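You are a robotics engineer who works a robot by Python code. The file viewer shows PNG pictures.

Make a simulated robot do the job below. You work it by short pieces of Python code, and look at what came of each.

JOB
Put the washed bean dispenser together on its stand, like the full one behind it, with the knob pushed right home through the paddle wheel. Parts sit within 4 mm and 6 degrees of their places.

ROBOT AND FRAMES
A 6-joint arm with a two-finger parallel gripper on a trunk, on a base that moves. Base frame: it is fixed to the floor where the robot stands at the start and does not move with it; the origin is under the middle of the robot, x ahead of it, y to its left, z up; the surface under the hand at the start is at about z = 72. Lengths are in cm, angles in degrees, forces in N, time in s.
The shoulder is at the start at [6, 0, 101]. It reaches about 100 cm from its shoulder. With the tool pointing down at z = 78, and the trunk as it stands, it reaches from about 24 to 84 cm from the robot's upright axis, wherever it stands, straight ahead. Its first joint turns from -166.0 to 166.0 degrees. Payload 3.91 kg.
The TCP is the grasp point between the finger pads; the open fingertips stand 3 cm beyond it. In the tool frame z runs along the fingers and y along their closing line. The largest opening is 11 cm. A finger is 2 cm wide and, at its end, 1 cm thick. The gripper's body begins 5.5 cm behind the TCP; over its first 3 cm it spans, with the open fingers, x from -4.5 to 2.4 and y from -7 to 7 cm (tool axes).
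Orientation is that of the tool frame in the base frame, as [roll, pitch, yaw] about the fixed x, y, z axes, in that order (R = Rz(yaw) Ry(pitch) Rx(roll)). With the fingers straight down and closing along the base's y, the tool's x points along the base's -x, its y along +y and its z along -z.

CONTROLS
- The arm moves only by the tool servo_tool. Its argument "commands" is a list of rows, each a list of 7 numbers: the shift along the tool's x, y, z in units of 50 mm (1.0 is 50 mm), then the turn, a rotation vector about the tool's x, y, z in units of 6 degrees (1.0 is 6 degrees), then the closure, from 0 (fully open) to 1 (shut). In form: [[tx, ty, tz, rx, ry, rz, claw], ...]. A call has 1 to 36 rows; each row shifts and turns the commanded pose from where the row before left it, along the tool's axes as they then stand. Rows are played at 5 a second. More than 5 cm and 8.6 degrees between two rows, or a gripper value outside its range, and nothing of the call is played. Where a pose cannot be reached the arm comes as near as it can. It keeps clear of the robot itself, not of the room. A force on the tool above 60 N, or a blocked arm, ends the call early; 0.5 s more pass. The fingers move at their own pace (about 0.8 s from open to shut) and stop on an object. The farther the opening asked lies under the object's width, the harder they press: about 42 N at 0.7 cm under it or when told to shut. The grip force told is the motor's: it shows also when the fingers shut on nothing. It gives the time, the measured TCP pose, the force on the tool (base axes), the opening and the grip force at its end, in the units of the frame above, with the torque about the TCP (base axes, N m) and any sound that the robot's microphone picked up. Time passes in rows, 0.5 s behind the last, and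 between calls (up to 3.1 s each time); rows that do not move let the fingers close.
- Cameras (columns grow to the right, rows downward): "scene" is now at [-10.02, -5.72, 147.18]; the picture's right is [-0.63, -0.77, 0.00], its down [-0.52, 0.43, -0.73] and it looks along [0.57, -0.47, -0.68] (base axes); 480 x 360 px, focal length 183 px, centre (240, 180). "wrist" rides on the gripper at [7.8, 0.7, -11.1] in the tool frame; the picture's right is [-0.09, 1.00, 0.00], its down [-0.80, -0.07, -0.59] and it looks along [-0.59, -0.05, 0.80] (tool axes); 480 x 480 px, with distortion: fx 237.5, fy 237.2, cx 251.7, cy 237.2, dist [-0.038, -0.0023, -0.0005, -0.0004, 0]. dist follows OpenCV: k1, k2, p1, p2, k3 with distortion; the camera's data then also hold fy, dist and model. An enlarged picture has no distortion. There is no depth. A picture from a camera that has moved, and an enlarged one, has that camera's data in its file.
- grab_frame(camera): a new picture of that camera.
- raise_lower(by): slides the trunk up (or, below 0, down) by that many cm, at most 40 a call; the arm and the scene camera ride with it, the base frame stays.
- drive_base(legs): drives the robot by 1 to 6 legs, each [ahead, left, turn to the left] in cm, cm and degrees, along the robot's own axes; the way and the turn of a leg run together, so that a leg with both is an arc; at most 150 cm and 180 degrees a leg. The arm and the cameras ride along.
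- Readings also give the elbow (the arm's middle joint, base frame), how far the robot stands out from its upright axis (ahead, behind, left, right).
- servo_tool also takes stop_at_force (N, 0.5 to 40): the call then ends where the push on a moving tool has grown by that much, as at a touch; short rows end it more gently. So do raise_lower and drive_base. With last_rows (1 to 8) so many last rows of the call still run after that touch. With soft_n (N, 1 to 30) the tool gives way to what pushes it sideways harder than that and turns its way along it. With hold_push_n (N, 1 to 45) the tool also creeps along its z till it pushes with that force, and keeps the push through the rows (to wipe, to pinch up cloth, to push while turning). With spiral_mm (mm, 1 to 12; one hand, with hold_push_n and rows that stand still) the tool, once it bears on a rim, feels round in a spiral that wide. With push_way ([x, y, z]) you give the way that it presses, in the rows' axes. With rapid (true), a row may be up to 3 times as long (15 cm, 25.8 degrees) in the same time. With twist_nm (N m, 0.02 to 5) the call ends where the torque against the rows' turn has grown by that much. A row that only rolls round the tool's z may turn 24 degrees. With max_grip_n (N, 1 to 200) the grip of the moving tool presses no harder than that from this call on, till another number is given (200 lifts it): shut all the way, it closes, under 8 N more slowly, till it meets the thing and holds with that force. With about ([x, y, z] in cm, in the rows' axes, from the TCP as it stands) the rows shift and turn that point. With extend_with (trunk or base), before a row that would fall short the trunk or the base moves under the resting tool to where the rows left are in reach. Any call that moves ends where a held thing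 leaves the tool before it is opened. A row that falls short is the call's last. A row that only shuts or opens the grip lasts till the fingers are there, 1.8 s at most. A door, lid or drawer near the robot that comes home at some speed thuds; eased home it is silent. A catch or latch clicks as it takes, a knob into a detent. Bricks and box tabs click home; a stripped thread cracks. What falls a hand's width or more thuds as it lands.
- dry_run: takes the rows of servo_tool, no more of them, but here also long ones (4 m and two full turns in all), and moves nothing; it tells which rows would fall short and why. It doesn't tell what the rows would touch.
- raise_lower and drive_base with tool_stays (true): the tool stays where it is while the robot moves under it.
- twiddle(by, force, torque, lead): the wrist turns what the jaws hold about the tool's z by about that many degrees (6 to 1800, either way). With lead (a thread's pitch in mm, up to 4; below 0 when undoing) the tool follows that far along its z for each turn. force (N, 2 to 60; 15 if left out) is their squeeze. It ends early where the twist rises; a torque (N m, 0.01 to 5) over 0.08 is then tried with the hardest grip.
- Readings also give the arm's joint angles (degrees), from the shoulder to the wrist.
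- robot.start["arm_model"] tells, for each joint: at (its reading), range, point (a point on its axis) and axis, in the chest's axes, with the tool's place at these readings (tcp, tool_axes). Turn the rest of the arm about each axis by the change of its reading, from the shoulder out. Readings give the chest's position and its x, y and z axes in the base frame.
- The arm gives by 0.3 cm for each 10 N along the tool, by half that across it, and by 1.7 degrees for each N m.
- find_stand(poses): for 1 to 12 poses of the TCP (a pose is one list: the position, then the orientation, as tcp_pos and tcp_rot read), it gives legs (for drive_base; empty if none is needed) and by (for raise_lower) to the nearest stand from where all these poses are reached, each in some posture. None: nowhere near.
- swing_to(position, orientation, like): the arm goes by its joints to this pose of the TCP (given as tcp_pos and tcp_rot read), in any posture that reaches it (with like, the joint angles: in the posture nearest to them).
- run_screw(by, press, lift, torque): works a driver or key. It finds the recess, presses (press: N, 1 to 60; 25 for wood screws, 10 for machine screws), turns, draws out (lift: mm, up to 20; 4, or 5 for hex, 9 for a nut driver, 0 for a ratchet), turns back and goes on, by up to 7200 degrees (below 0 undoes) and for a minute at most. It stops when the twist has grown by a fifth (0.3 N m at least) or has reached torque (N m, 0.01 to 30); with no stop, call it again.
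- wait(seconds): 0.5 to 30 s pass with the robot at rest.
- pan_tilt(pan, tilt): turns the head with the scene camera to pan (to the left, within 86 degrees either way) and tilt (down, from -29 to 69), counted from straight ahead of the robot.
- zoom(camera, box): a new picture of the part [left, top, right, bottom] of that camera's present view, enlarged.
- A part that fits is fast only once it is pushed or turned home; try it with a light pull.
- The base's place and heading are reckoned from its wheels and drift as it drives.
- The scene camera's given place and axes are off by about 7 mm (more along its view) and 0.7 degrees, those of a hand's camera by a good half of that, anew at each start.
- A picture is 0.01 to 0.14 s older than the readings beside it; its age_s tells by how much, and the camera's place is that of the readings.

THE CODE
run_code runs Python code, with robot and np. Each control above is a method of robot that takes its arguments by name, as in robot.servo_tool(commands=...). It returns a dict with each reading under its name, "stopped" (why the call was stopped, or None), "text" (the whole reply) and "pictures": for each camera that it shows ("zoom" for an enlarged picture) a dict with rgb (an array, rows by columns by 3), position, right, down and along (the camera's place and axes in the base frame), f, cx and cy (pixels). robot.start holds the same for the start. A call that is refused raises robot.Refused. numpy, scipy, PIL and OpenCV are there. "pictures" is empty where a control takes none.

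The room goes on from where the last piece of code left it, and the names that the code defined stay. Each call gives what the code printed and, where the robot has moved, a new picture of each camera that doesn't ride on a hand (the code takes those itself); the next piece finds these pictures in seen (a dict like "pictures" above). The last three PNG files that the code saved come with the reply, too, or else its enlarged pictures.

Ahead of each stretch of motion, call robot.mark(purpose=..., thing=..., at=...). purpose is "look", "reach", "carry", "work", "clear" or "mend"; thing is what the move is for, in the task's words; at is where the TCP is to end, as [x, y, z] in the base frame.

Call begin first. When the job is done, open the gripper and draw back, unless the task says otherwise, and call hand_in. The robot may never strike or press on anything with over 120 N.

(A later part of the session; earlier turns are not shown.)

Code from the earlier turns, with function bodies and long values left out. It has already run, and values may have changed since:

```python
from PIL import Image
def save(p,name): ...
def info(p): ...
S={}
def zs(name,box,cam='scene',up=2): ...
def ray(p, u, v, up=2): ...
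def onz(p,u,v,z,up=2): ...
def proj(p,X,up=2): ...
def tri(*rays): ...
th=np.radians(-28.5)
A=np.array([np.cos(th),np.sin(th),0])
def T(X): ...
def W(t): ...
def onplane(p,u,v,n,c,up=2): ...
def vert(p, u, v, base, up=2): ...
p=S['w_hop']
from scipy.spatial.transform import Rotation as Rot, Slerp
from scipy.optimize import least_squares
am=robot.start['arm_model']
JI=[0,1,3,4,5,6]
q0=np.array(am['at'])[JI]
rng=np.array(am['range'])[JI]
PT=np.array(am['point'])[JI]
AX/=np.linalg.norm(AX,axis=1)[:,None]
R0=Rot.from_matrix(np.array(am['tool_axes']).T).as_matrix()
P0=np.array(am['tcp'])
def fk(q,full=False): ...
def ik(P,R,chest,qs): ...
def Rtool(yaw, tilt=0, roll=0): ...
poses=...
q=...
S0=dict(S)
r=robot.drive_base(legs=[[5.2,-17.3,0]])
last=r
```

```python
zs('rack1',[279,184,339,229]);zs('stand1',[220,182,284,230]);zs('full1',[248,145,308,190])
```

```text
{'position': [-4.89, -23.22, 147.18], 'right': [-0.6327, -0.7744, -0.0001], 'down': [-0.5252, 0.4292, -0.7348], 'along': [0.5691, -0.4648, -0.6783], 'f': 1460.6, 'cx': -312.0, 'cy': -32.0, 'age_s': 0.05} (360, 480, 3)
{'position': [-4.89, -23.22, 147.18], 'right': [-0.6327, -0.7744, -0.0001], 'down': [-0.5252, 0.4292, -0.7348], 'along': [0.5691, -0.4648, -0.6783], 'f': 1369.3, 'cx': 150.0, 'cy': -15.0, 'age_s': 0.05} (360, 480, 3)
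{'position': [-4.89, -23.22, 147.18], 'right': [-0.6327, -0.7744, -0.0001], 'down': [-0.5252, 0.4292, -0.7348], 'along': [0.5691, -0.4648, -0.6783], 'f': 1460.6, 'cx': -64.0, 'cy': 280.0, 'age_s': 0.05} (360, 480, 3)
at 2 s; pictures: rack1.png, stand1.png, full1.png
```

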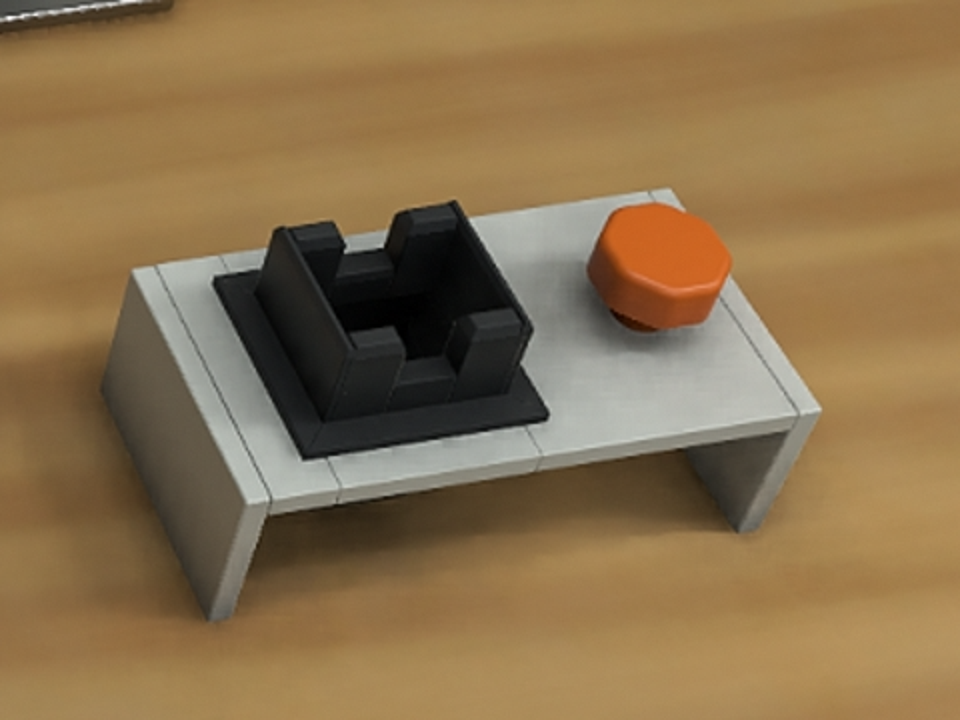

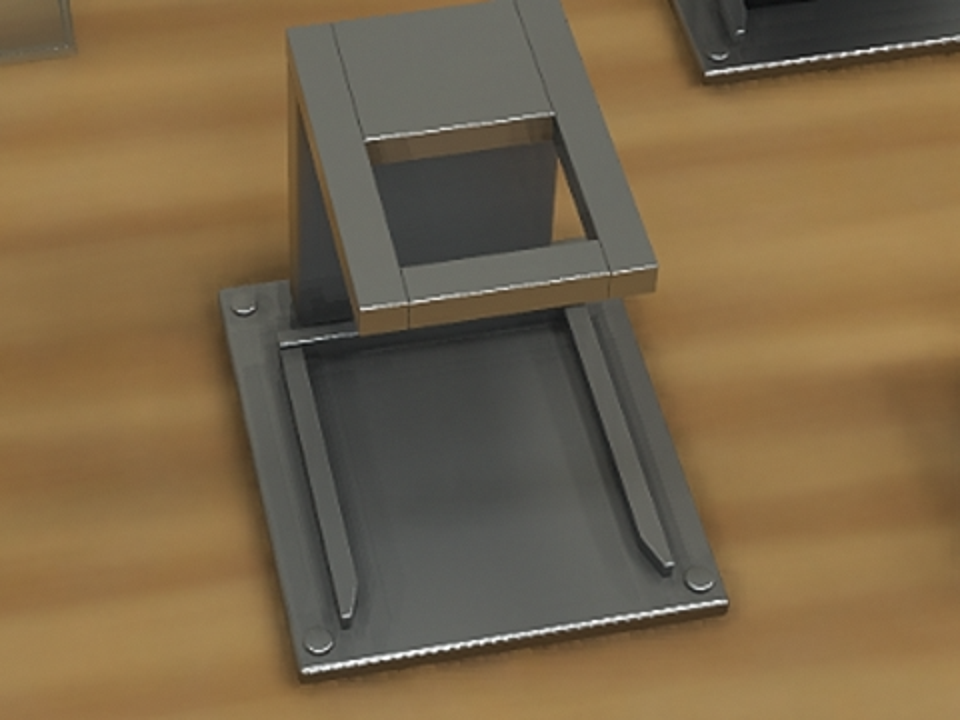

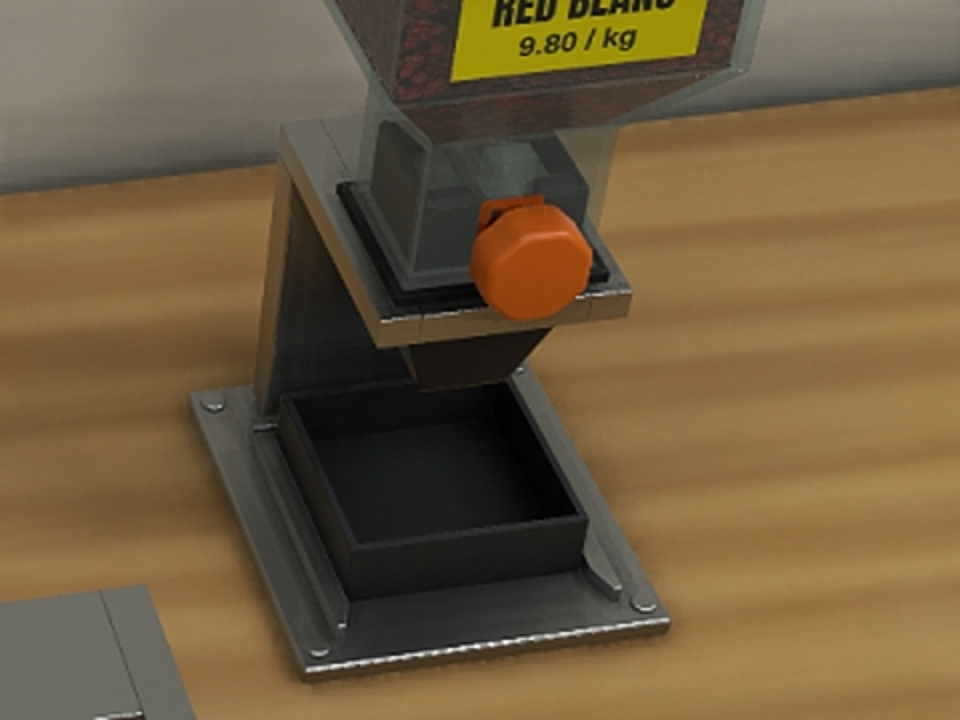

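```python
zs('hopper1',[188,144,248,189]);zs('lidtray1',[138,158,198,203])
w=robot.grab_frame(camera='wrist');p=w['pictures']['wrist'];S['w1']=p;info(p);Image.fromarray(p['rgb']).resize((960,960),Image.BICUBIC).save('w1.png')
```

```text
{'position': [-4.89, -23.22, 147.18], 'right': [-0.6327, -0.7744, -0.0001], 'down': [-0.5252, 0.4292, -0.7348], 'along': [0.5691, -0.4648, -0.6783], 'f': 1460.6, 'cx': 416.0, 'cy': 288.0, 'age_s': 0.05} (360, 480, 3)
{'position': [-4.89, -23.22, 147.18], 'right': [-0.6327, -0.7744, -0.0001], 'down': [-0.5252, 0.4292, -0.7348], 'along': [0.5691, -0.4648, -0.6783], 'f': 1460.6, 'cx': 816.0, 'cy': 176.0, 'age_s': 0.05} (360, 480, 3)
{'position': [39.65, -37.2, 116.75], 'right': [0.085, 0.9964, 0.0019], 'down': [0.8012, -0.0695, 0.5944], 'along': [0.5924, -0.049, -0.8042], 'f': 237.5, 'cx': 251.7, 'cy': 237.2, 'fy': 237.2, 'dist': [-0.038, -0.0023, -0.0005, -0.0004, 0.0], 'model': 'radial', 'age_s': 0.025} (480, 480, 3)
at 2 s; pictures: hopper1.png, lidtray1.png, w1.png
```

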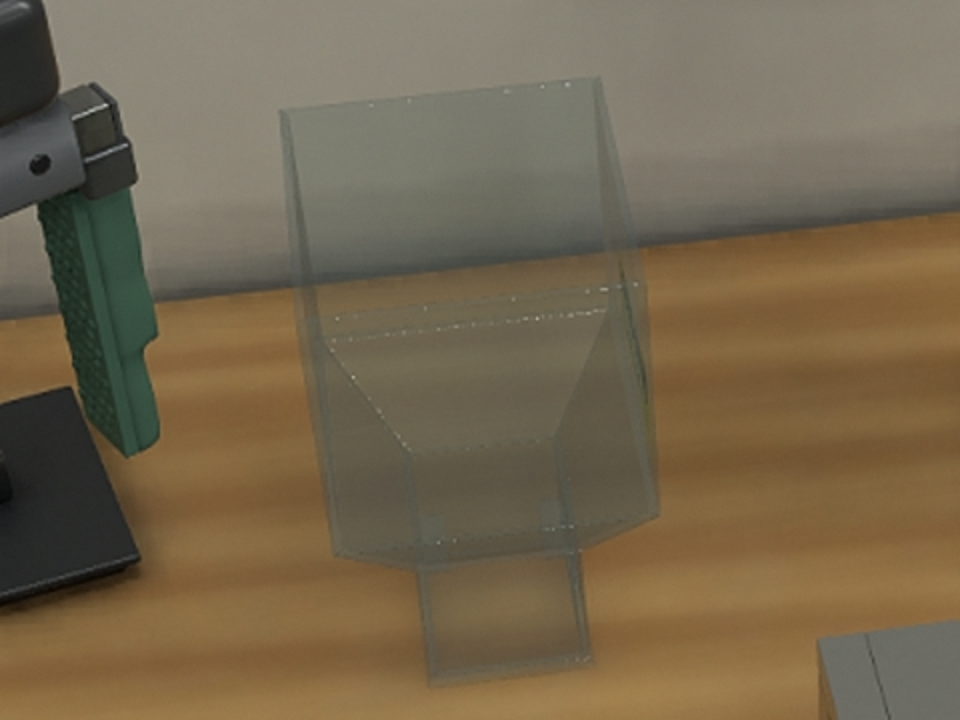

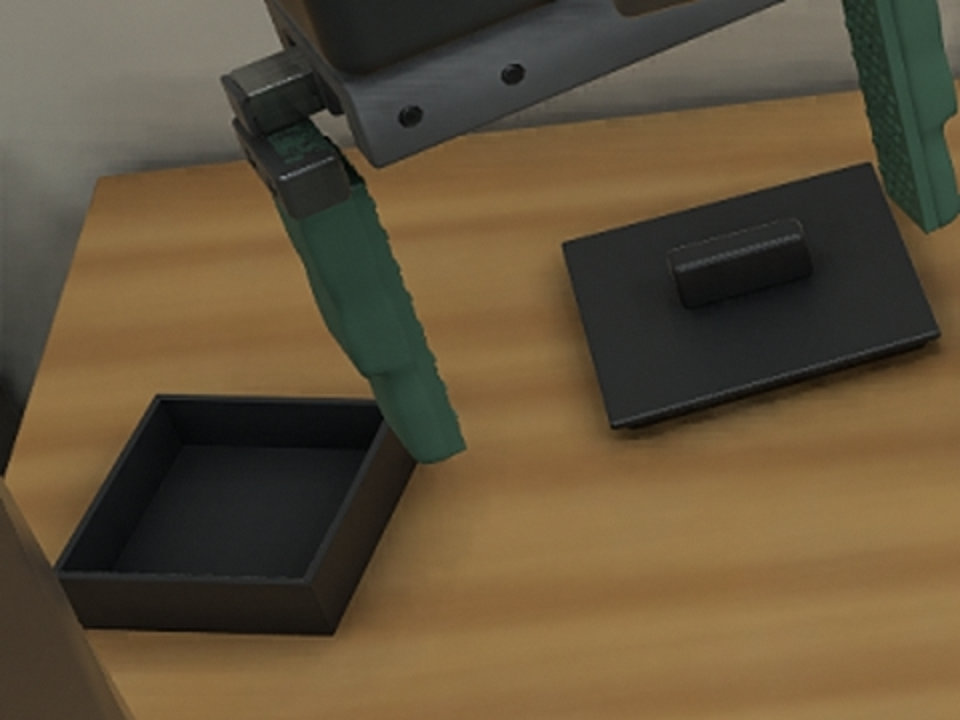

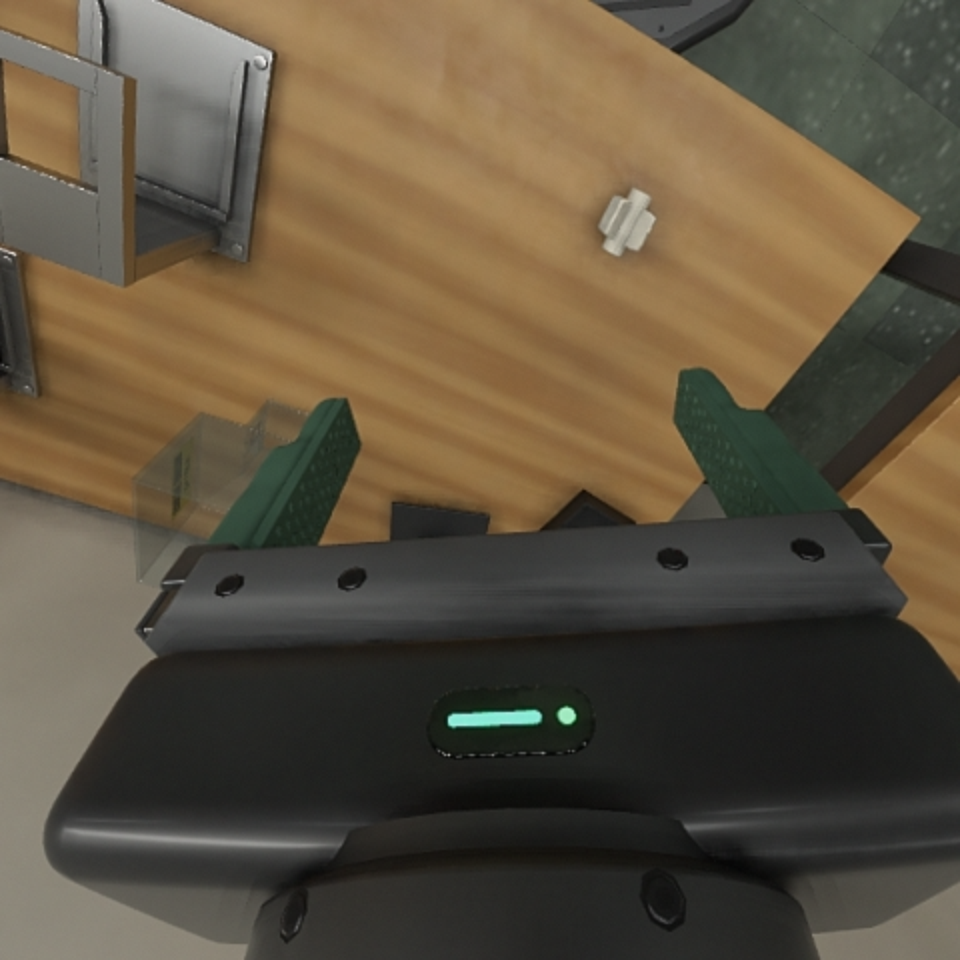

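```python
zs('w1_stand',[0,0,150,150],'wrist');zs('w1_wheel',[274,71,354,151],'wrist');zs('w1_fing',[140,100,380,340],'wrist')
```

```text
{'position': [39.65, -37.2, 116.75], 'right': [0.085, 0.9964, 0.0019], 'down': [0.8012, -0.0695, 0.5944], 'along': [0.5924, -0.049, -0.8042], 'f': 624.8, 'cx': 750.6, 'cy': 710.1, 'age_s': 0.025} (480, 480, 3)
{'position': [39.65, -37.2, 116.75], 'right': [0.085, 0.9964, 0.0019], 'down': [0.8012, -0.0695, 0.5944], 'along': [0.5924, -0.049, -0.8042], 'f': 1350.6, 'cx': -123.4, 'cy': 973.1, 'age_s': 0.025} (480, 480, 3)
{'position': [39.65, -37.2, 116.75], 'right': [0.085, 0.9964, 0.0019], 'down': [0.8012, -0.0695, 0.5944], 'along': [0.5924, -0.049, -0.8042], 'f': 463.3, 'cx': 222.6, 'cy': 274.9, 'age_s': 0.025} (480, 480, 3)
at 2 s; pictures: w1_stand.png, w1_wheel.png, w1_fing.png
```

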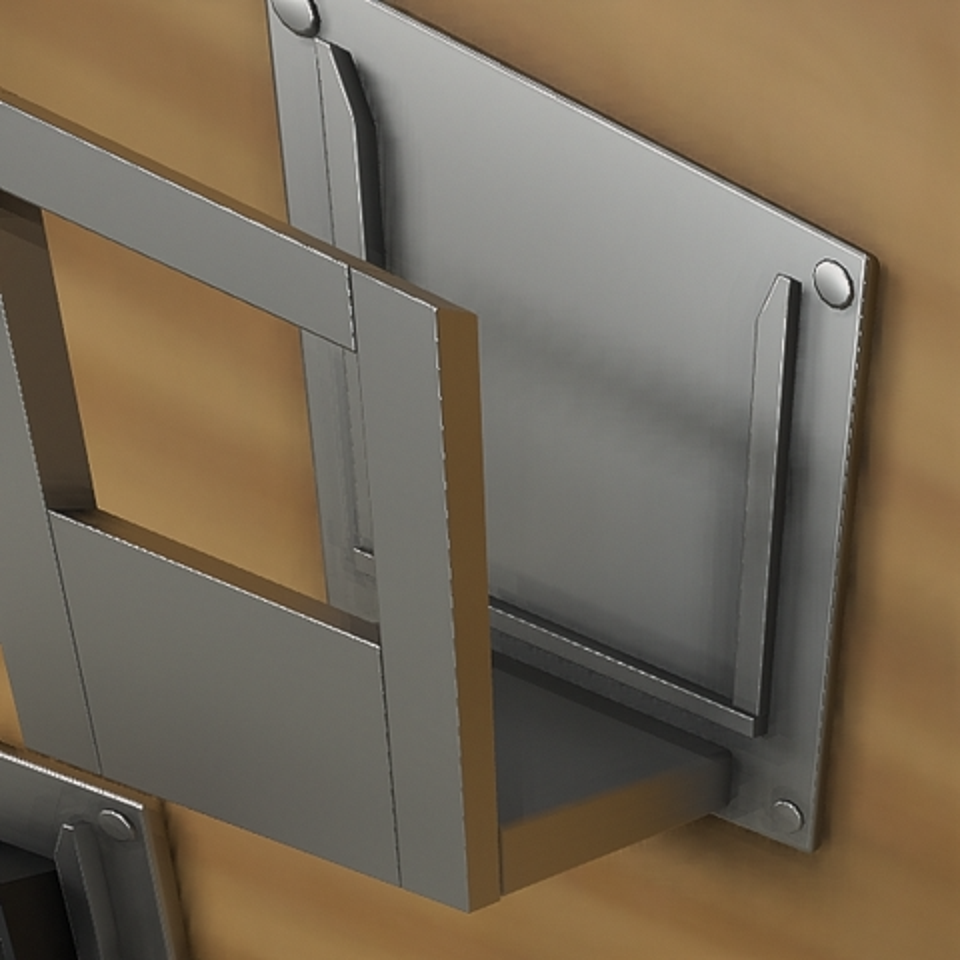

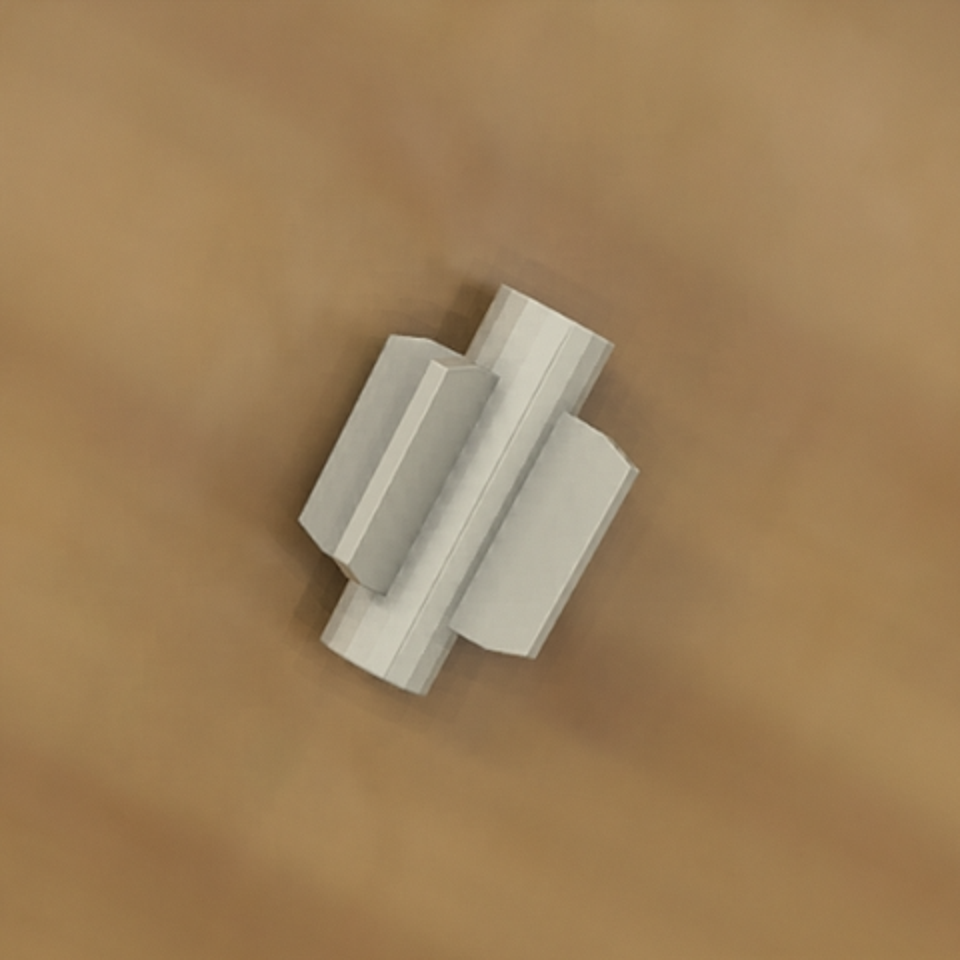

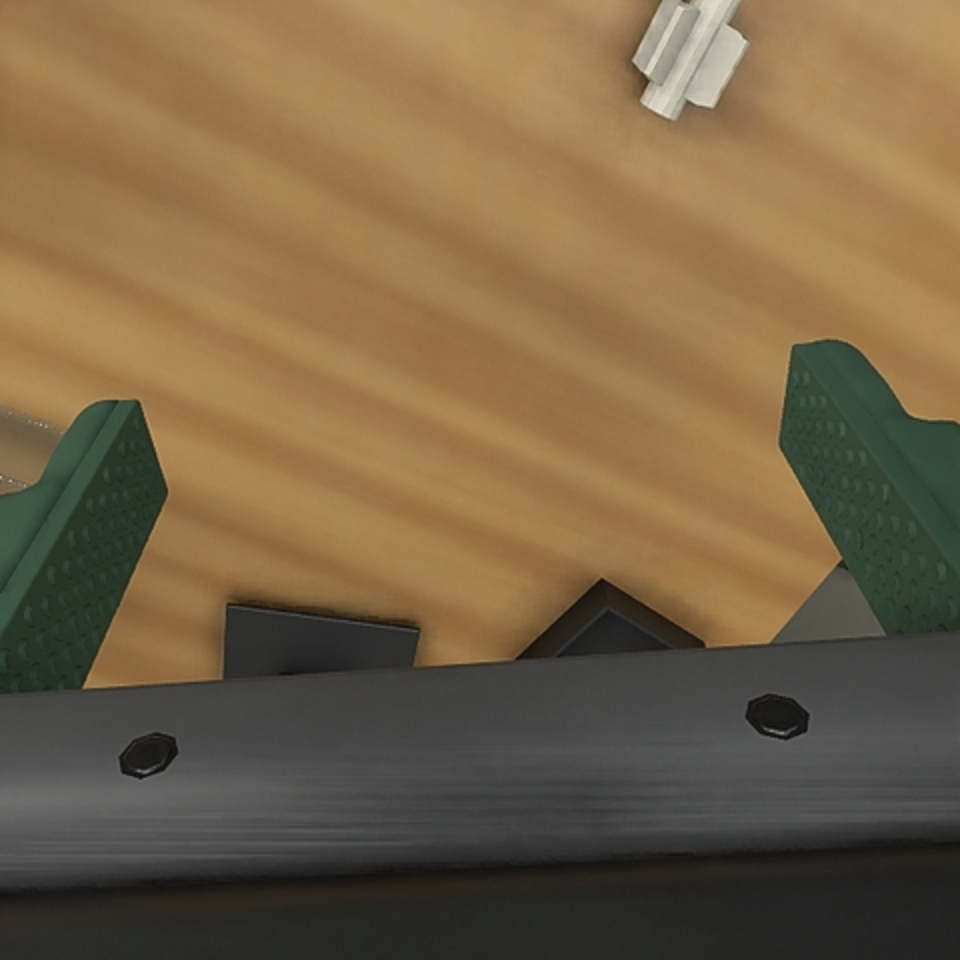

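```python
def toolpose(r): return np.array(r['tcp_pos'],float),Rot.from_euler('xyz',r['tcp_rot'],degrees=True).as_matrix()
GRP={}  # picture -> (cam, rest id)
REST={0:toolpose(robot.start),1:toolpose(last)}
for k in S0: GRP[k]=('w' if k.startswith('w') else 's',0)
for k in S:
    if k not in GRP: GRP[k]=('w' if k.startswith('w') else 's',1)
PRI={}
def par(n,v,s): PRI[n]=(v,s)
for i in range(3):
    par(f'wt{i}',0,.4);par(f'wr{i}',0,.4);par(f'st{i}',0,.7 if i<2 else 1.0);par(f'sr{i}',0,.7)
par('ox',0,.3);par('oy',0,.3);par('oyaw',0,.3)
par('z0',72,1);par('fx',1,.1);par('fz',3,.05);par('fy',5.5,.03)
def frame(P,n):
    a=np.radians(P[n+'_y'])+th;c,s=np.cos(a),np.sin(a)
    o=W([P[n+'_a'],P[n+'_b'],P['z0']]);M=np.array([[c,-s,0],[s,c,0],[0,0,1]])
    return lambda x,y,z:o+M@np.array([x,y,z])
for n,v in dict(S_a=62,S_b=-39,S_y=0,Sf=-7.5,Sb=8.5,Sw=7,St=.6,Stf=-4,Stb=8,Stw=4.5,Sz=13.5,Sha=2.75,Shb=3,Ssf=-6.6,Ssb=7.6,Ssw=6.1,Ssz=.7,Spt=1,
  K_a=56.7,K_b=-66,K_y=0,Ka=4.5,Kb=9,Kz=6,C_a=56.7,C_b=-62.5,C_y=0,Cfa=3.5,Cfb=3.8,Cfz=6.3,Cwa=2.6,Cwb=2.8,Cz=10,Csl=1,Csz=7.5,
  P_a=54.5,P_b=-2.3,P_y=0,Pl=1.3,Pr=1.65,Ph=2.6,Pz=1.7,Pvz=1.55,
  H_a=90,H_b=-26,H_y=0,Ha=6.8,Hb=5.7,Hz1=10,Hz2=19,Hna=3.3,Hnb=3.1).items(): par(n,v,5)
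PTS={}
def pt(n,obj,f): PTS[n]=(obj,f)
for s,sn in((1,'L'),(-1,'R')):
    pt('SbF'+sn,'S',lambda P,s=s:(P['Sf'],s*P['Sw'],P['St']));pt('SbB'+sn,'S',lambda P,s=s:(P['Sb'],s*P['Sw'],P['St']))
    pt('SgF'+sn,'S',lambda P,s=s:(P['Sf'],s*P['Sw'],0))
    pt('StF'+sn,'S',lambda P,s=s:(P['Stf'],s*P['Stw'],P['Sz']));pt('StB'+sn,'S',lambda P,s=s:(P['Stb'],s*P['Stw'],P['Sz']))
    pt('SuF'+sn,'S',lambda P,s=s:(P['Stf'],s*P['Stw'],P['Sz']-P['Spt']))
    pt('ShF'+sn,'S',lambda P,s=s:(-P['Sha'],s*P['Shb'],P['Sz']));pt('ShB'+sn,'S',lambda P,s=s:(P['Sha'],s*P['Shb'],P['Sz']))
    pt('SsF'+sn,'S',lambda P,s=s:(P['Ssf'],s*P['Ssw'],P['Ssz']));pt('SsB'+sn,'S',lambda P,s=s:(P['Ssb'],s*P['Ssw'],P['Ssz']))
    for t,tn in((-1,'F'),(1,'B')):
        pt('Kt'+tn+sn,'K',lambda P,s=s,t=t:(t*P['Ka'],s*P['Kb'],P['Kz']));pt('Kg'+tn+sn,'K',lambda P,s=s,t=t:(t*P['Ka'],s*P['Kb'],0))
        pt('Cf'+tn+sn,'C',lambda P,s=s,t=t:(t*P['Cfa'],s*P['Cfb'],P['Cfz']));pt('Cw'+tn+sn,'C',lambda P,s=s,t=t:(t*P['Cwa'],s*P['Cwb'],P['Cfz']))
        pt('Ct'+tn+sn,'C',lambda P,s=s,t=t:(t*P['Cwa'],s*P['Cwb'],P['Cz']));pt('Cs'+tn+sn,'C',lambda P,s=s,t=t:(t*P['Cwa'],s*P['Csl'],P['Csz']))
        pt('Pu'+tn+sn,'P',lambda P,s=s,t=t:(t*P['Pl'],s*P['Pr'],P['Pz']+P['Pvz']));pt('Pd'+tn+sn,'P',lambda P,s=s,t=t:(t*P['Pl'],s*P['Pr'],P['Pz']-P['Pvz']))
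        pt('H2'+tn+sn,'H',lambda P,s=s,t=t:(t*P['Ha'],s*P['Hb'],P['Hz2']));pt('H1'+tn+sn,'H',lambda P,s=s,t=t:(t*P['Ha'],s*P['Hb'],P['Hz1']));pt('H0'+tn+sn,'H',lambda P,s=s,t=t:(t*P['Hna'],s*P['Hnb'],0))
pt('PhF','P',lambda P:(-P['Ph'],0,P['Pz']));pt('PhB','P',lambda P:(P['Ph'],0,P['Pz']))
OBS=[]
def ob(pic,sig=2,**k):
    for n,uv in k.items(): OBS.append((pic,n,uv,sig))
ob('stand',SbFL=(310,670),SbFR=(708,611),SbBL=(198,349),SgFL=(310,683),StFL=(387,307),StFR=(661,268),StBR=(542,42),StBL=(288,74),ShBL=(373,165),ShBR=(548,142),ShFL=(421,270),ShFR=(604,248),SsFL=(327,644),SsFR=(681,589),SsBL=(224,357),SuFL=(385,333))
ob('stand1',SbFL=(301,671),SbFR=(729,601),SbBL=(220,290),StFL=(360,310),StFR=(657,265),StBL=(288,29),ShBL=(364,141),ShBR=(554,114),ShFL=(401,267),ShFR=(598,239),SsFL=(318,640),SsFR=(699,577),SsBL=(244,302),SuFL=(360,335))
ob('w_stand',SbFL=(372,252),SsFL=(337,279),SsBL=(391,798),SbBL=(427,832))
ob('w1_stand',SbFL=(867,258),SsFL=(832,285),SsBL=(786,817),SbBL=(812,852),StFL=(436,307),StBL=(469,912),ShFL=(355,351),ShBL=(381,647),ShBR=(49,511),SuFL=(478,315))
ob('rack',KgFL=(275,590),KgFR=(752,518),KgBL=(166,408),KtFL=(317,472),KtFR=(819,397),KtBL=(200,287),CfFL=(365,428),CfFR=(579,397),CfBL=(275,291),CwFL=(380,403),CwFR=(541,380),CtFL=(408,334),CtFR=(568,317),CsFL=(438,387),CsFR=(495,379))
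ob('rack1',KgFL=(209,621),KgFR=(755,530),KgBL=(101,388),KtFL=(246,505),KtFR=(821,408),KtBL=(134,269),KtBR=(669,188),CfFL=(304,453),CfFR=(549,412),CfBL=(213,277),CwFL=(324,421),CwFR=(508,393),CtFL=(347,362),CtFR=(534,331),CsFL=(392,388),CsFR=(456,377))
OBS=[o for o in OBS if not(o[0]=='rack' and o[1].startswith('Cs'))]
ob('w_wheel',PhF=(540,331),PuFR=(393,386),PuFL=(609,478),PuBR=(345,550),PuBL=(555,636),PdFR=(424,333),PdFL=(628,420),sig=3)
ob('wheel',PhF=(479,437),PuFR=(526,367),PuFL=(418,385),PuBR=(520,305),PuBL=(417,320),PdFR=(537,430),PdFL=(432,446))
ob('w1_wheel',PhF=(558,314),PuFR=(433,361),PuFL=(638,469),PuBR=(335,555),PuBL=(536,657),PdFR=(391,335),PdBR=(299,519),sig=3)
ob('w_hop',H0FR=(595,141),H0FL=(800,202),H1FR=(275,226),H1FL=(722,350),H2FL=(480,628),H2BL=(512,895),H2BR=(35,797),sig=3)
ob('hopper',H0FR=(565,626),H0FL=(418,643),H1FR=(642,470),H1FL=(355,503),H2FL=(342,279),H2BL=(300,108),H2BR=(584,82),H2FR=(652,249),sig=3)
ob('hopper1',H0FR=(594,665),H0FL=(428,688),H1FR=(660,515),H1FL=(334,556),H2BL=(279,110),H2BR=(600,76),H2FR=(645,283),sig=3)
FOBS=[('w1_fing',(1,-1),(137,400)),('w1_fing',(-1,-1),(168,491)),('w1_fing',(1,1),(793,346)),('w1_fing',(-1,1),(780,443)),
 ('lidtray1',(1,-1),(926,233)),('lidtray1',(-1,-1),(892,199)),('lidtray1',(1,1),(466,449)),('lidtray',(1,-1),(542,438)),('lidtray',(-1,-1),(502,401)),('lidtray',(1,1),(81,654))]
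def restcorr(P,g):
    # world-side correction of the readings of rest g
    Rm=np.eye(3);t=np.zeros(3)
    if g==0: Rm=Rot.from_euler('z',P['oyaw'],degrees=True).as_matrix();t=np.array([P['ox'],P['oy'],0])
    return Rm,t
def cam(P,k,p=None,grp=None):
    p=p or S[k];c,g=grp or GRP[k]
    M=np.array([p['right'],p['down'],p['along']]).T;U,_,Vt=np.linalg.svd(M);M=U@Vt
    o=np.array(p['position'])+M@np.array([P[f'{c}t{i}'] for i in range(3)])
    M=M@Rot.from_rotvec(np.radians([P[f'{c}r{i}'] for i in range(3)])).as_matrix()
    if f'n{c}{g}_0' in P:
        o=o+np.array([P[f'n{c}{g}_{i}'] for i in range(3)]);M=Rot.from_rotvec(np.radians([P[f'n{c}{g}_{i}'] for i in range(3,6)])).as_matrix()@M
    Rm,t=restcorr(P,g);o=Rm@o+t;M=Rm@M
    return dict(position=o,right=M[:,0],down=M[:,1],along=M[:,2],f=p['f'],cx=p['cx'],cy=p['cy'],rgb=p['rgb'])
def point(P,n):
    obj,f=PTS[n];return frame(P,obj)(*f(P))
PV={}
def solve(verbose=True):
    global PV
    used={GRP[o[0]] for o in OBS}
    for c,g in used:
        for i in range(6): PRI.setdefault(f'n{c}{g}_{i}',(0,.06 if i<3 else .07))
    names=list(PRI);x0=np.array([PV.get(n,PRI[n][0]) for n in names],float);m=np.array([PRI[n][0] for n in names]);sg=np.array([PRI[n][1] for n in names])
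    def f(x):
        P=dict(zip(names,x));C={k:cam(P,k) for k in {o[0] for o in OBS}|{o[0] for o in FOBS}};X={n:point(P,n) for n in {o[1] for o in OBS}}
        res=[(proj(C[k],X[n])[0]-uv)/s for k,n,uv,s in OBS]
        for k,(sx,sy),uv in FOBS:
            g=GRP[k][1];p0,R=REST[g]
            if f'nw{g}_0' in P:
                c0=cam(P,None,dict(position=p0,right=R[:,0],down=R[:,1],along=R[:,2],f=1,cx=0,cy=0,rgb=None),('w',g)) if False else None
                dR=Rot.from_rotvec(np.radians([P[f'nw{g}_{i}'] for i in range(3,6)])).as_matrix();cp=p0+R@np.array([7.8,.7,-11.1])
                p0=cp+dR@(p0-cp)+np.array([P[f'nw{g}_{i}'] for i in range(3)]);R=dR@R
            Rm,t=restcorr(P,g)
            res.append((proj(C[k],Rm@(p0+R@np.array([sx*P['fx'],sy*P['fy'],P['fz']]))+t)[0]-uv)/2.5)
        return np.r_[np.concatenate(res),(x-m)/sg]
    s=least_squares(f,x0,loss='soft_l1',f_scale=2);PV=dict(zip(names,s.x));sd=np.sqrt(np.diag(np.linalg.inv(s.jac.T@s.jac)))
    if verbose:
        print(' '.join(f'{n}={v:.2f}({e:.2f})' for n,v,e in zip(names,s.x,sd) if not n.startswith('n')))
        rr=s.fun[:2*(len(OBS)+len(FOBS))].reshape(-1,2);print('rms',rr.std())
        for o,e in zip(OBS+FOBS,rr):
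            if np.abs(e).max()>2: print('  out',o[:3],e)
solve()
```

```text
wt0=-0.18(0.03) wr0=0.20(0.08) st0=-0.01(0.22) sr0=-0.39(0.13) wt1=0.18(0.05) wr1=-0.22(0.06) st1=-0.73(0.17) sr1=-0.54(0.13) wt2=-0.00(0.11) wr2=-0.08(0.13) st2=1.74(0.37) sr2=-0.09(0.14) ox=-0.01(0.12) oy=-0.06(0.14) oyaw=0.05(0.09) z0=72.44(0.29) fx=0.91(0.02) fz=3.01(0.05) fy=5.53(0.03) S_a=62.00(0.13) S_b=-37.76(0.18) S_y=0.36(0.17) Sf=-7.30(0.06) Sb=8.25(0.09) Sw=6.82(0.05) St=0.63(0.09) Stf=-3.90(0.04) Stb=7.80(0.07) Stw=4.41(0.03) Sz=13.35(0.13) Sha=2.60(0.03) Shb=2.96(0.02) Ssf=-6.43(0.06) Ssb=7.38(0.08) Ssw=6.11(0.05) Ssz=0.85(0.10) Spt=1.17(0.05) K_a=57.13(0.17) K_b=-64.38(0.35) K_y=0.29(0.22) Ka=4.39(0.04) Kb=8.78(0.06) Kz=5.85(0.07) C_a=56.90(0.24) C_b=-61.25(0.37) C_y=0.37(0.37) Cfa=3.29(0.04) Cfb=3.75(0.04) Cfz=6.59(0.25) Cwa=2.43(0.05) Cwb=2.80(0.03) Cz=9.51(0.25) Csl=0.98(0.04) Csz=7.77(0.27) P_a=54.38(0.10) P_b=-2.25(0.11) P_y=0.30(0.33) Pl=1.28(0.01) Pr=1.64(0.02) Ph=2.42(0.03) Pz=1.18(0.17) Pvz=1.54(0.03) H_a=86.86(0.30) H_b=-24.46(0.13) H_y=0.21(0.27) Ha=5.86(0.07) Hb=5.40(0.04) Hz1=8.97(0.13) Hz2=18.64(0.16) Hna=3.44(0.14) Hnb=2.99(0.05)
rms 0.5202049629755663
  out ('rack', 'CtFL', (408, 334)) [-1.28  2.73]
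at 2 s; pictures: none, as the robot has not moved
```

```python
from scipy.interpolate import PchipInterpolator
CMD=list(toolpose(last));CLAW=0.0
def cw(w): return float(np.clip(1-w/11,0,1))
def rows_from(poses,claws,start=None):
    p,R=start or CMD;rows=[]
    for (p1,R1),c in zip(poses,claws):
        rows.append([*(R.T@(p1-p)/5),*(np.degrees(Rot.from_matrix(R.T@R1).as_rotvec())/6),float(c)]);p,R=p1,R1
    return [[float(x) for x in r] for r in rows]
def plan(wps,v=3.5,w=7.0,rad=3.0,ease=True):
    # wps: list of (pos,R,claw); rounded corners, eased ends
    Ps=[CMD[0]]+[np.array(x[0],float) for x in wps];Rs=[CMD[1]]+[x[1] for x in wps];Cs=[CLAW]+[x[2] for x in wps]
    L=[max(np.linalg.norm(Ps[i+1]-Ps[i])/v,np.degrees(Rot.from_matrix(Rs[i].T@Rs[i+1]).magnitude())/w,1e-3) for i in range(len(wps))]
    s=np.r_[0,np.cumsum(L)];sl=Slerp(s,Rot.from_matrix(np.array(Rs)));Ps=np.array(Ps)
    lin=lambda u:np.array([np.interp(u,s,Ps[:,i]) for i in range(3)])
    def pos(u):
        for i in range(1,len(s)-1):
            h=min(rad/v,L[i-1]/2,L[i]/2)
            if abs(u-s[i])<h:
                t=(u-s[i]+h)/(2*h);return (1-t)**2*lin(s[i]-h)+2*t*(1-t)*Ps[i]+t*t*lin(s[i]+h)
        return lin(u)
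    n=int(np.ceil(s[-1]+(2 if ease else 0)));n=max(n,1)
    wt=np.ones(n)
    if ease and n>=4: wt[0]=wt[-1]=.35;wt[1]=wt[-2]=.75
    u=np.minimum(np.cumsum(wt)/wt.sum()*s[-1],s[-1])
    return [(pos(x),sl(x).as_matrix()) for x in u],[float(np.interp(x,s,Cs)) for x in u]
def brief(r):
    p,R=toolpose(r);dr=np.degrees(Rot.from_matrix(R@CMD[1].T).as_rotvec())
    print('t',r['clock'],'stopped',r['stopped'],'| tcp(T)',T(p),'cmd',T(CMD[0]),'drot',T(dr),'F(T)',T(r['wrist_force']),'M',T(r['moment']),'w',r['width'],'grip',r['finger_force'],'q',r['joint angles'])
    known=('clock','tcp_pos','tcp_rot','wrist_force','moment','width','finger_force','joint angles','elbow','trunk travel','robot x','stands out','chest','head pan')
    for l in r['text'].split('\n'):
        if not l.startswith(known): print('   >',l)
def play(poses,claws,**kw):
    global CMD,CLAW,last
    for i in range(0,len(poses),36):
        rows=rows_from(poses[i:i+36],claws[i:i+36])
        r=robot.servo_tool(commands=rows,**kw);last=r
        CLAW=claws[i:i+36][-1]
        if r['stopped'] or any(k in kw for k in('soft_n','hold_push_n')): CMD=list(toolpose(r));brief(r);return r
        CMD=list(poses[i:i+36][-1])
    brief(r);return r
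def go(wps,v=3.5,w=7.0,rad=3.0,hold=0,ease=True,**kw):
    ps,cs=plan(wps,v,w,rad,ease);ps+= [ps[-1]]*hold;cs+=[cs[-1]]*hold
    return play(ps,cs,**kw)
def check(wps,**kw):
    ps,cs=plan(wps,**kw);print(len(ps),'rows',robot.dry_run(commands=rows_from(ps[:36],cs[:36]))['text'])
RID=1
def newrest():
    global RID
    RID+=1;REST[RID]=toolpose(last)
def zz(name,box,camn='wrist',up=2):
    z=robot.zoom(camera=camn,box=[int(round(b)) for b in box]);p=z['pictures']['zoom'];S[name]=p;GRP[name]=(camn[0],RID)
    im=Image.fromarray(p['rgb']);im.resize((im.width*up,im.height*up),Image.BICUBIC).save(name+'.png');return p
def wfull(name='wf'):
    p=robot.grab_frame(camera='wrist')['pictures']['wrist'];S[name]=p;GRP[name]=('w',RID);Image.fromarray(p['rgb']).resize((960,960),Image.BICUBIC).save(name+'.png');return p
def zat(name,X,half,camn='wrist'):
    p=robot.grab_frame(camera=camn)['pictures'][camn];u,v=(proj(cam(PV,None,p,(camn[0],-1)),X,1)[0])
    if camn=='wrist':
        x,y=(u-p['cx'])/p['f'],(v-p['cy'])/p['f'];r2=x*x+y*y;k=1-.038*r2-.0023*r2*r2;u,v=p['cx']+x*k*p['f'],p['cy']+y*k*p['f']
        u=np.clip(u,half,480-half);v=np.clip(v,half,480-half);return zz(name,[u-half,v-half,u+half,v+half])
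    u=np.clip(u,half,480-half);v=np.clip(v,half*.75,360-half*.75);return zz(name,[u-half,v-half*.75,u+half,v+half*.75],'scene')
robot.mark(purpose='reach',thing='chute of the dispenser',at=W([56.9,-61.3,82.2]).tolist())
wp=[(W([58,-45,102]),Rtool(8),cw(9)),(W([56.9,-61.3,91]),Rtool(0.3),cw(7.4))]
check(wp);go(wp,rad=8)
newrest();wfull();zat('w2_ch',W([57,-64,80]),80);zat('w2_st',W([62,-38,82]),80)
```

```text
18 rows every row is in reach
t 7.1 stopped None | tcp(T) [ 56.76 -61.57  91.18] cmd [ 56.9 -61.3  91. ] drot [-0.1  0.2  0.2] F(T) [ 0.5 -0.3  0.1] M [-0.01 -0.02  0.01] w 7.38 grip 0.1 q [75.8, 54.8, 0.0, 57.1, -0.2, 68.0, -47.7]
   > joints allow a turn about the tool's z of: [220.0, -120.0]
at 7 s; pictures: scene, wf.png, w2_ch.png, w2_st.png
```

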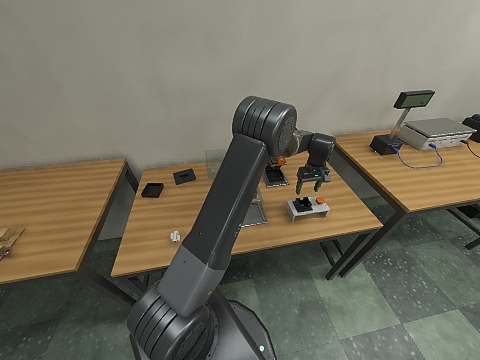

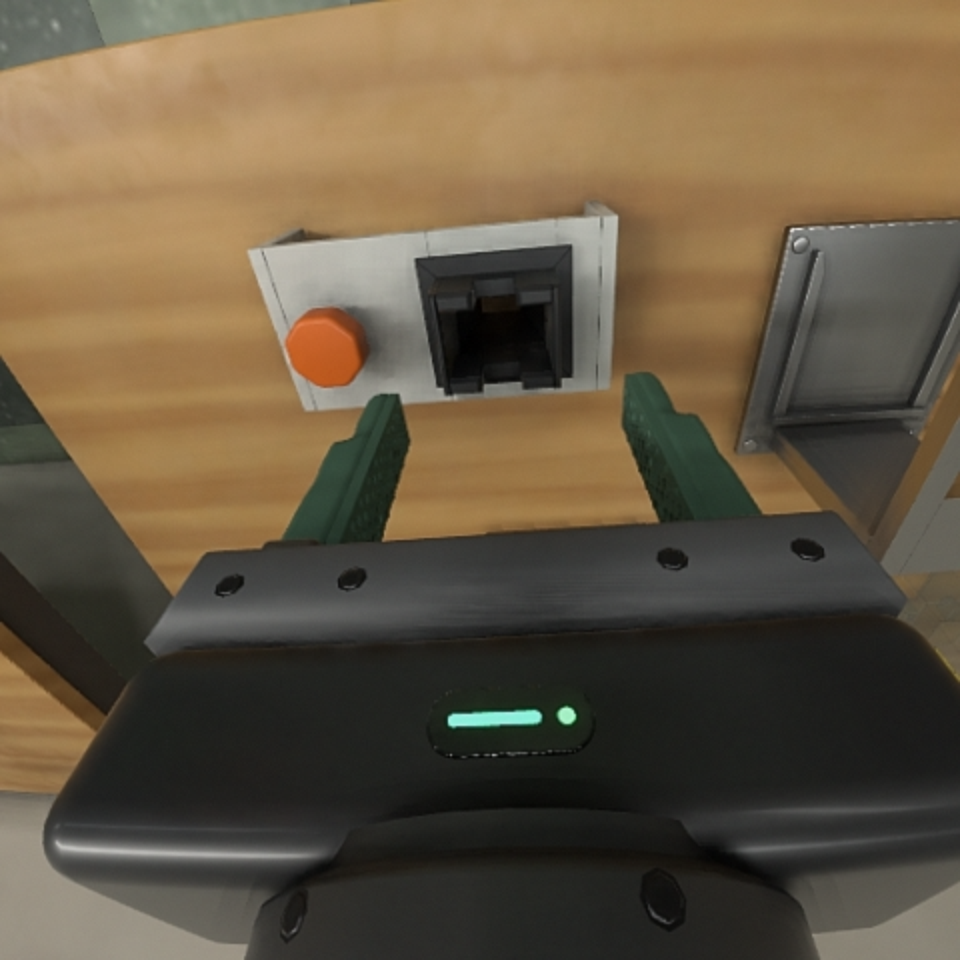

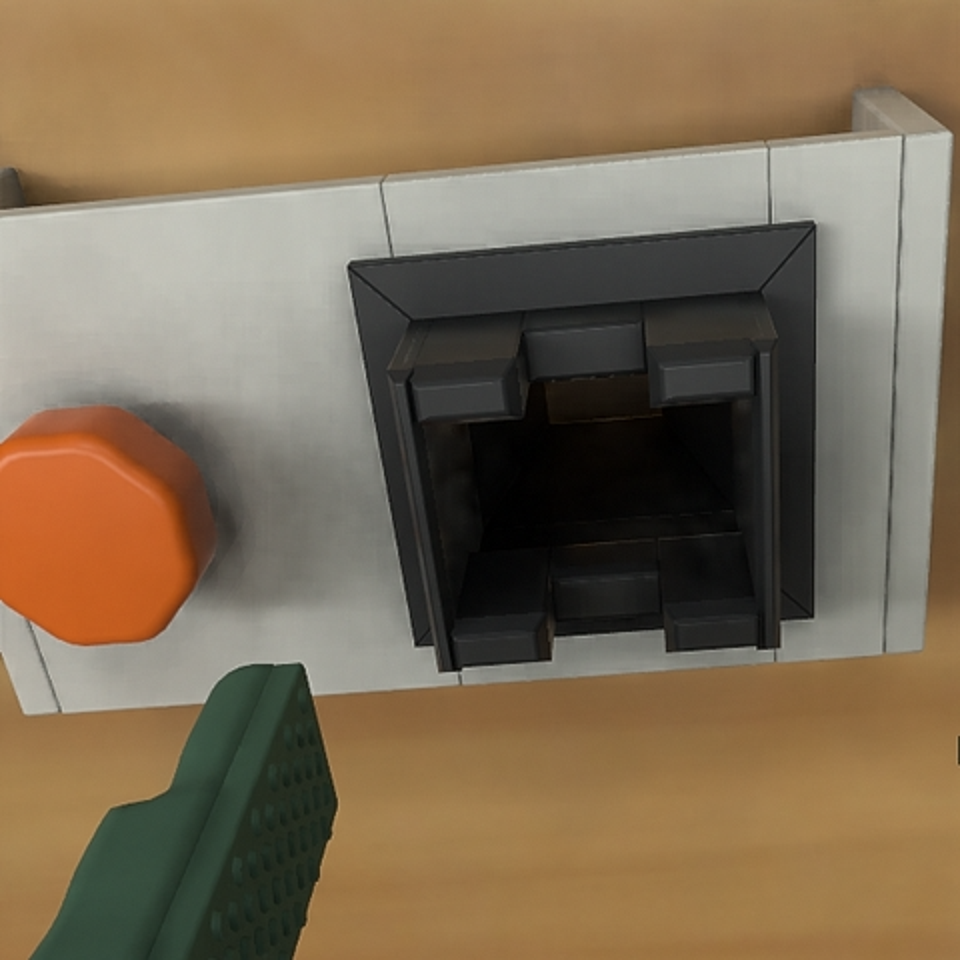

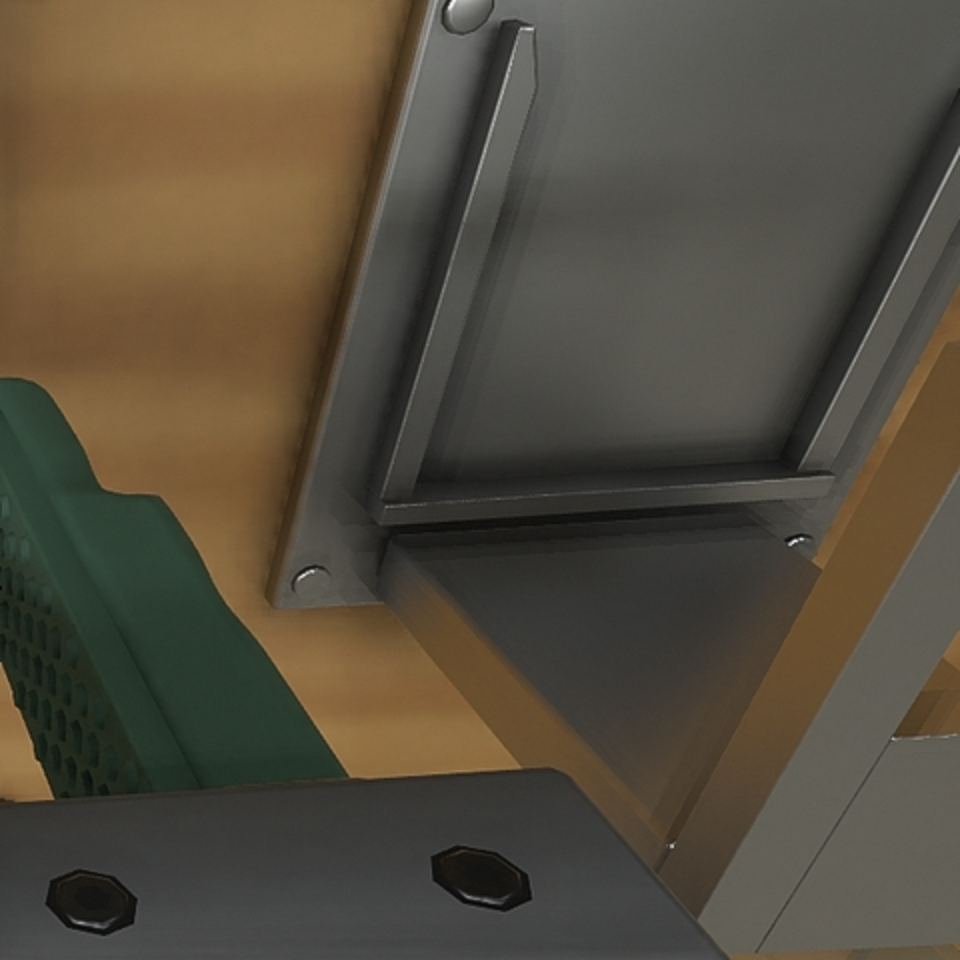

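```python
zz('w2_kn',[115,110,225,220]);zz('w2_st2',[360,100,480,220]);zat('s2_h',W([57,-63,84]),36,'scene')
ob('w2_ch',KtFL=(951,133),KtBL=(922,651),KtBR=(25,715),CfFL=(816,225),CfFR=(348,266),CfBL=(813,618),CfBR=(416,646),CwFL=(761,292),CwFR=(410,320),CtFL=(777,339),CtFR=(388,370),CsFL=(643,322),CsFR=(524,331),sig=2.5)
ob('w2_st',SsFR=(467,8),SsBR=(312,582),SbBR=(277,609),ShBR=(892,740),sig=2.5)
solve()
```

```text
wt0=-0.19(0.03) wr0=0.15(0.07) st0=0.18(0.16) sr0=-0.40(0.12) wt1=0.19(0.05) wr1=-0.19(0.04) st1=-0.73(0.16) sr1=-0.47(0.12) wt2=-0.14(0.10) wr2=-0.09(0.09) st2=0.94(0.17) sr2=-0.06(0.10) ox=-0.07(0.11) oy=0.14(0.11) oyaw=0.01(0.08) z0=72.01(0.15) fx=0.92(0.02) fz=3.00(0.05) fy=5.57(0.03) S_a=62.07(0.08) S_b=-38.17(0.06) S_y=0.29(0.12) Sf=-7.41(0.04) Sb=8.35(0.06) Sw=6.91(0.03) St=0.64(0.07) Stf=-3.96(0.03) Stb=7.90(0.05) Stw=4.47(0.02) Sz=13.51(0.07) Sha=2.64(0.02) Shb=3.00(0.02) Ssf=-6.53(0.04) Ssb=7.46(0.06) Ssw=6.19(0.03) Ssz=0.86(0.07) Spt=1.18(0.05) K_a=57.08(0.09) K_b=-65.14(0.08) K_y=0.18(0.15) Ka=4.45(0.02) Kb=8.91(0.03) Kz=5.94(0.05) C_a=57.07(0.09) C_b=-62.14(0.07) C_y=0.11(0.19) Cfa=3.37(0.02) Cfb=3.78(0.02) Cfz=6.41(0.07) Cwa=2.47(0.03) Cwb=2.87(0.02) Cz=9.37(0.08) Csl=0.95(0.02) Csz=7.62(0.09) P_a=54.35(0.10) P_b=-2.19(0.10) P_y=0.28(0.31) Pl=1.29(0.01) Pr=1.66(0.01) Ph=2.45(0.03) Pz=1.26(0.15) Pvz=1.55(0.03) H_a=87.27(0.18) H_b=-24.73(0.09) H_y=0.15(0.24) Ha=5.94(0.06) Hb=5.47(0.03) Hz1=9.08(0.11) Hz2=18.88(0.10) Hna=3.50(0.13) Hnb=3.03(0.04)
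rms 0.5452914132823626
  out ('rack', 'CtFL', (408, 334)) [-1.94  3.01]
at 7 s; pictures: w2_kn.png, w2_st2.png, s2_h.png
```

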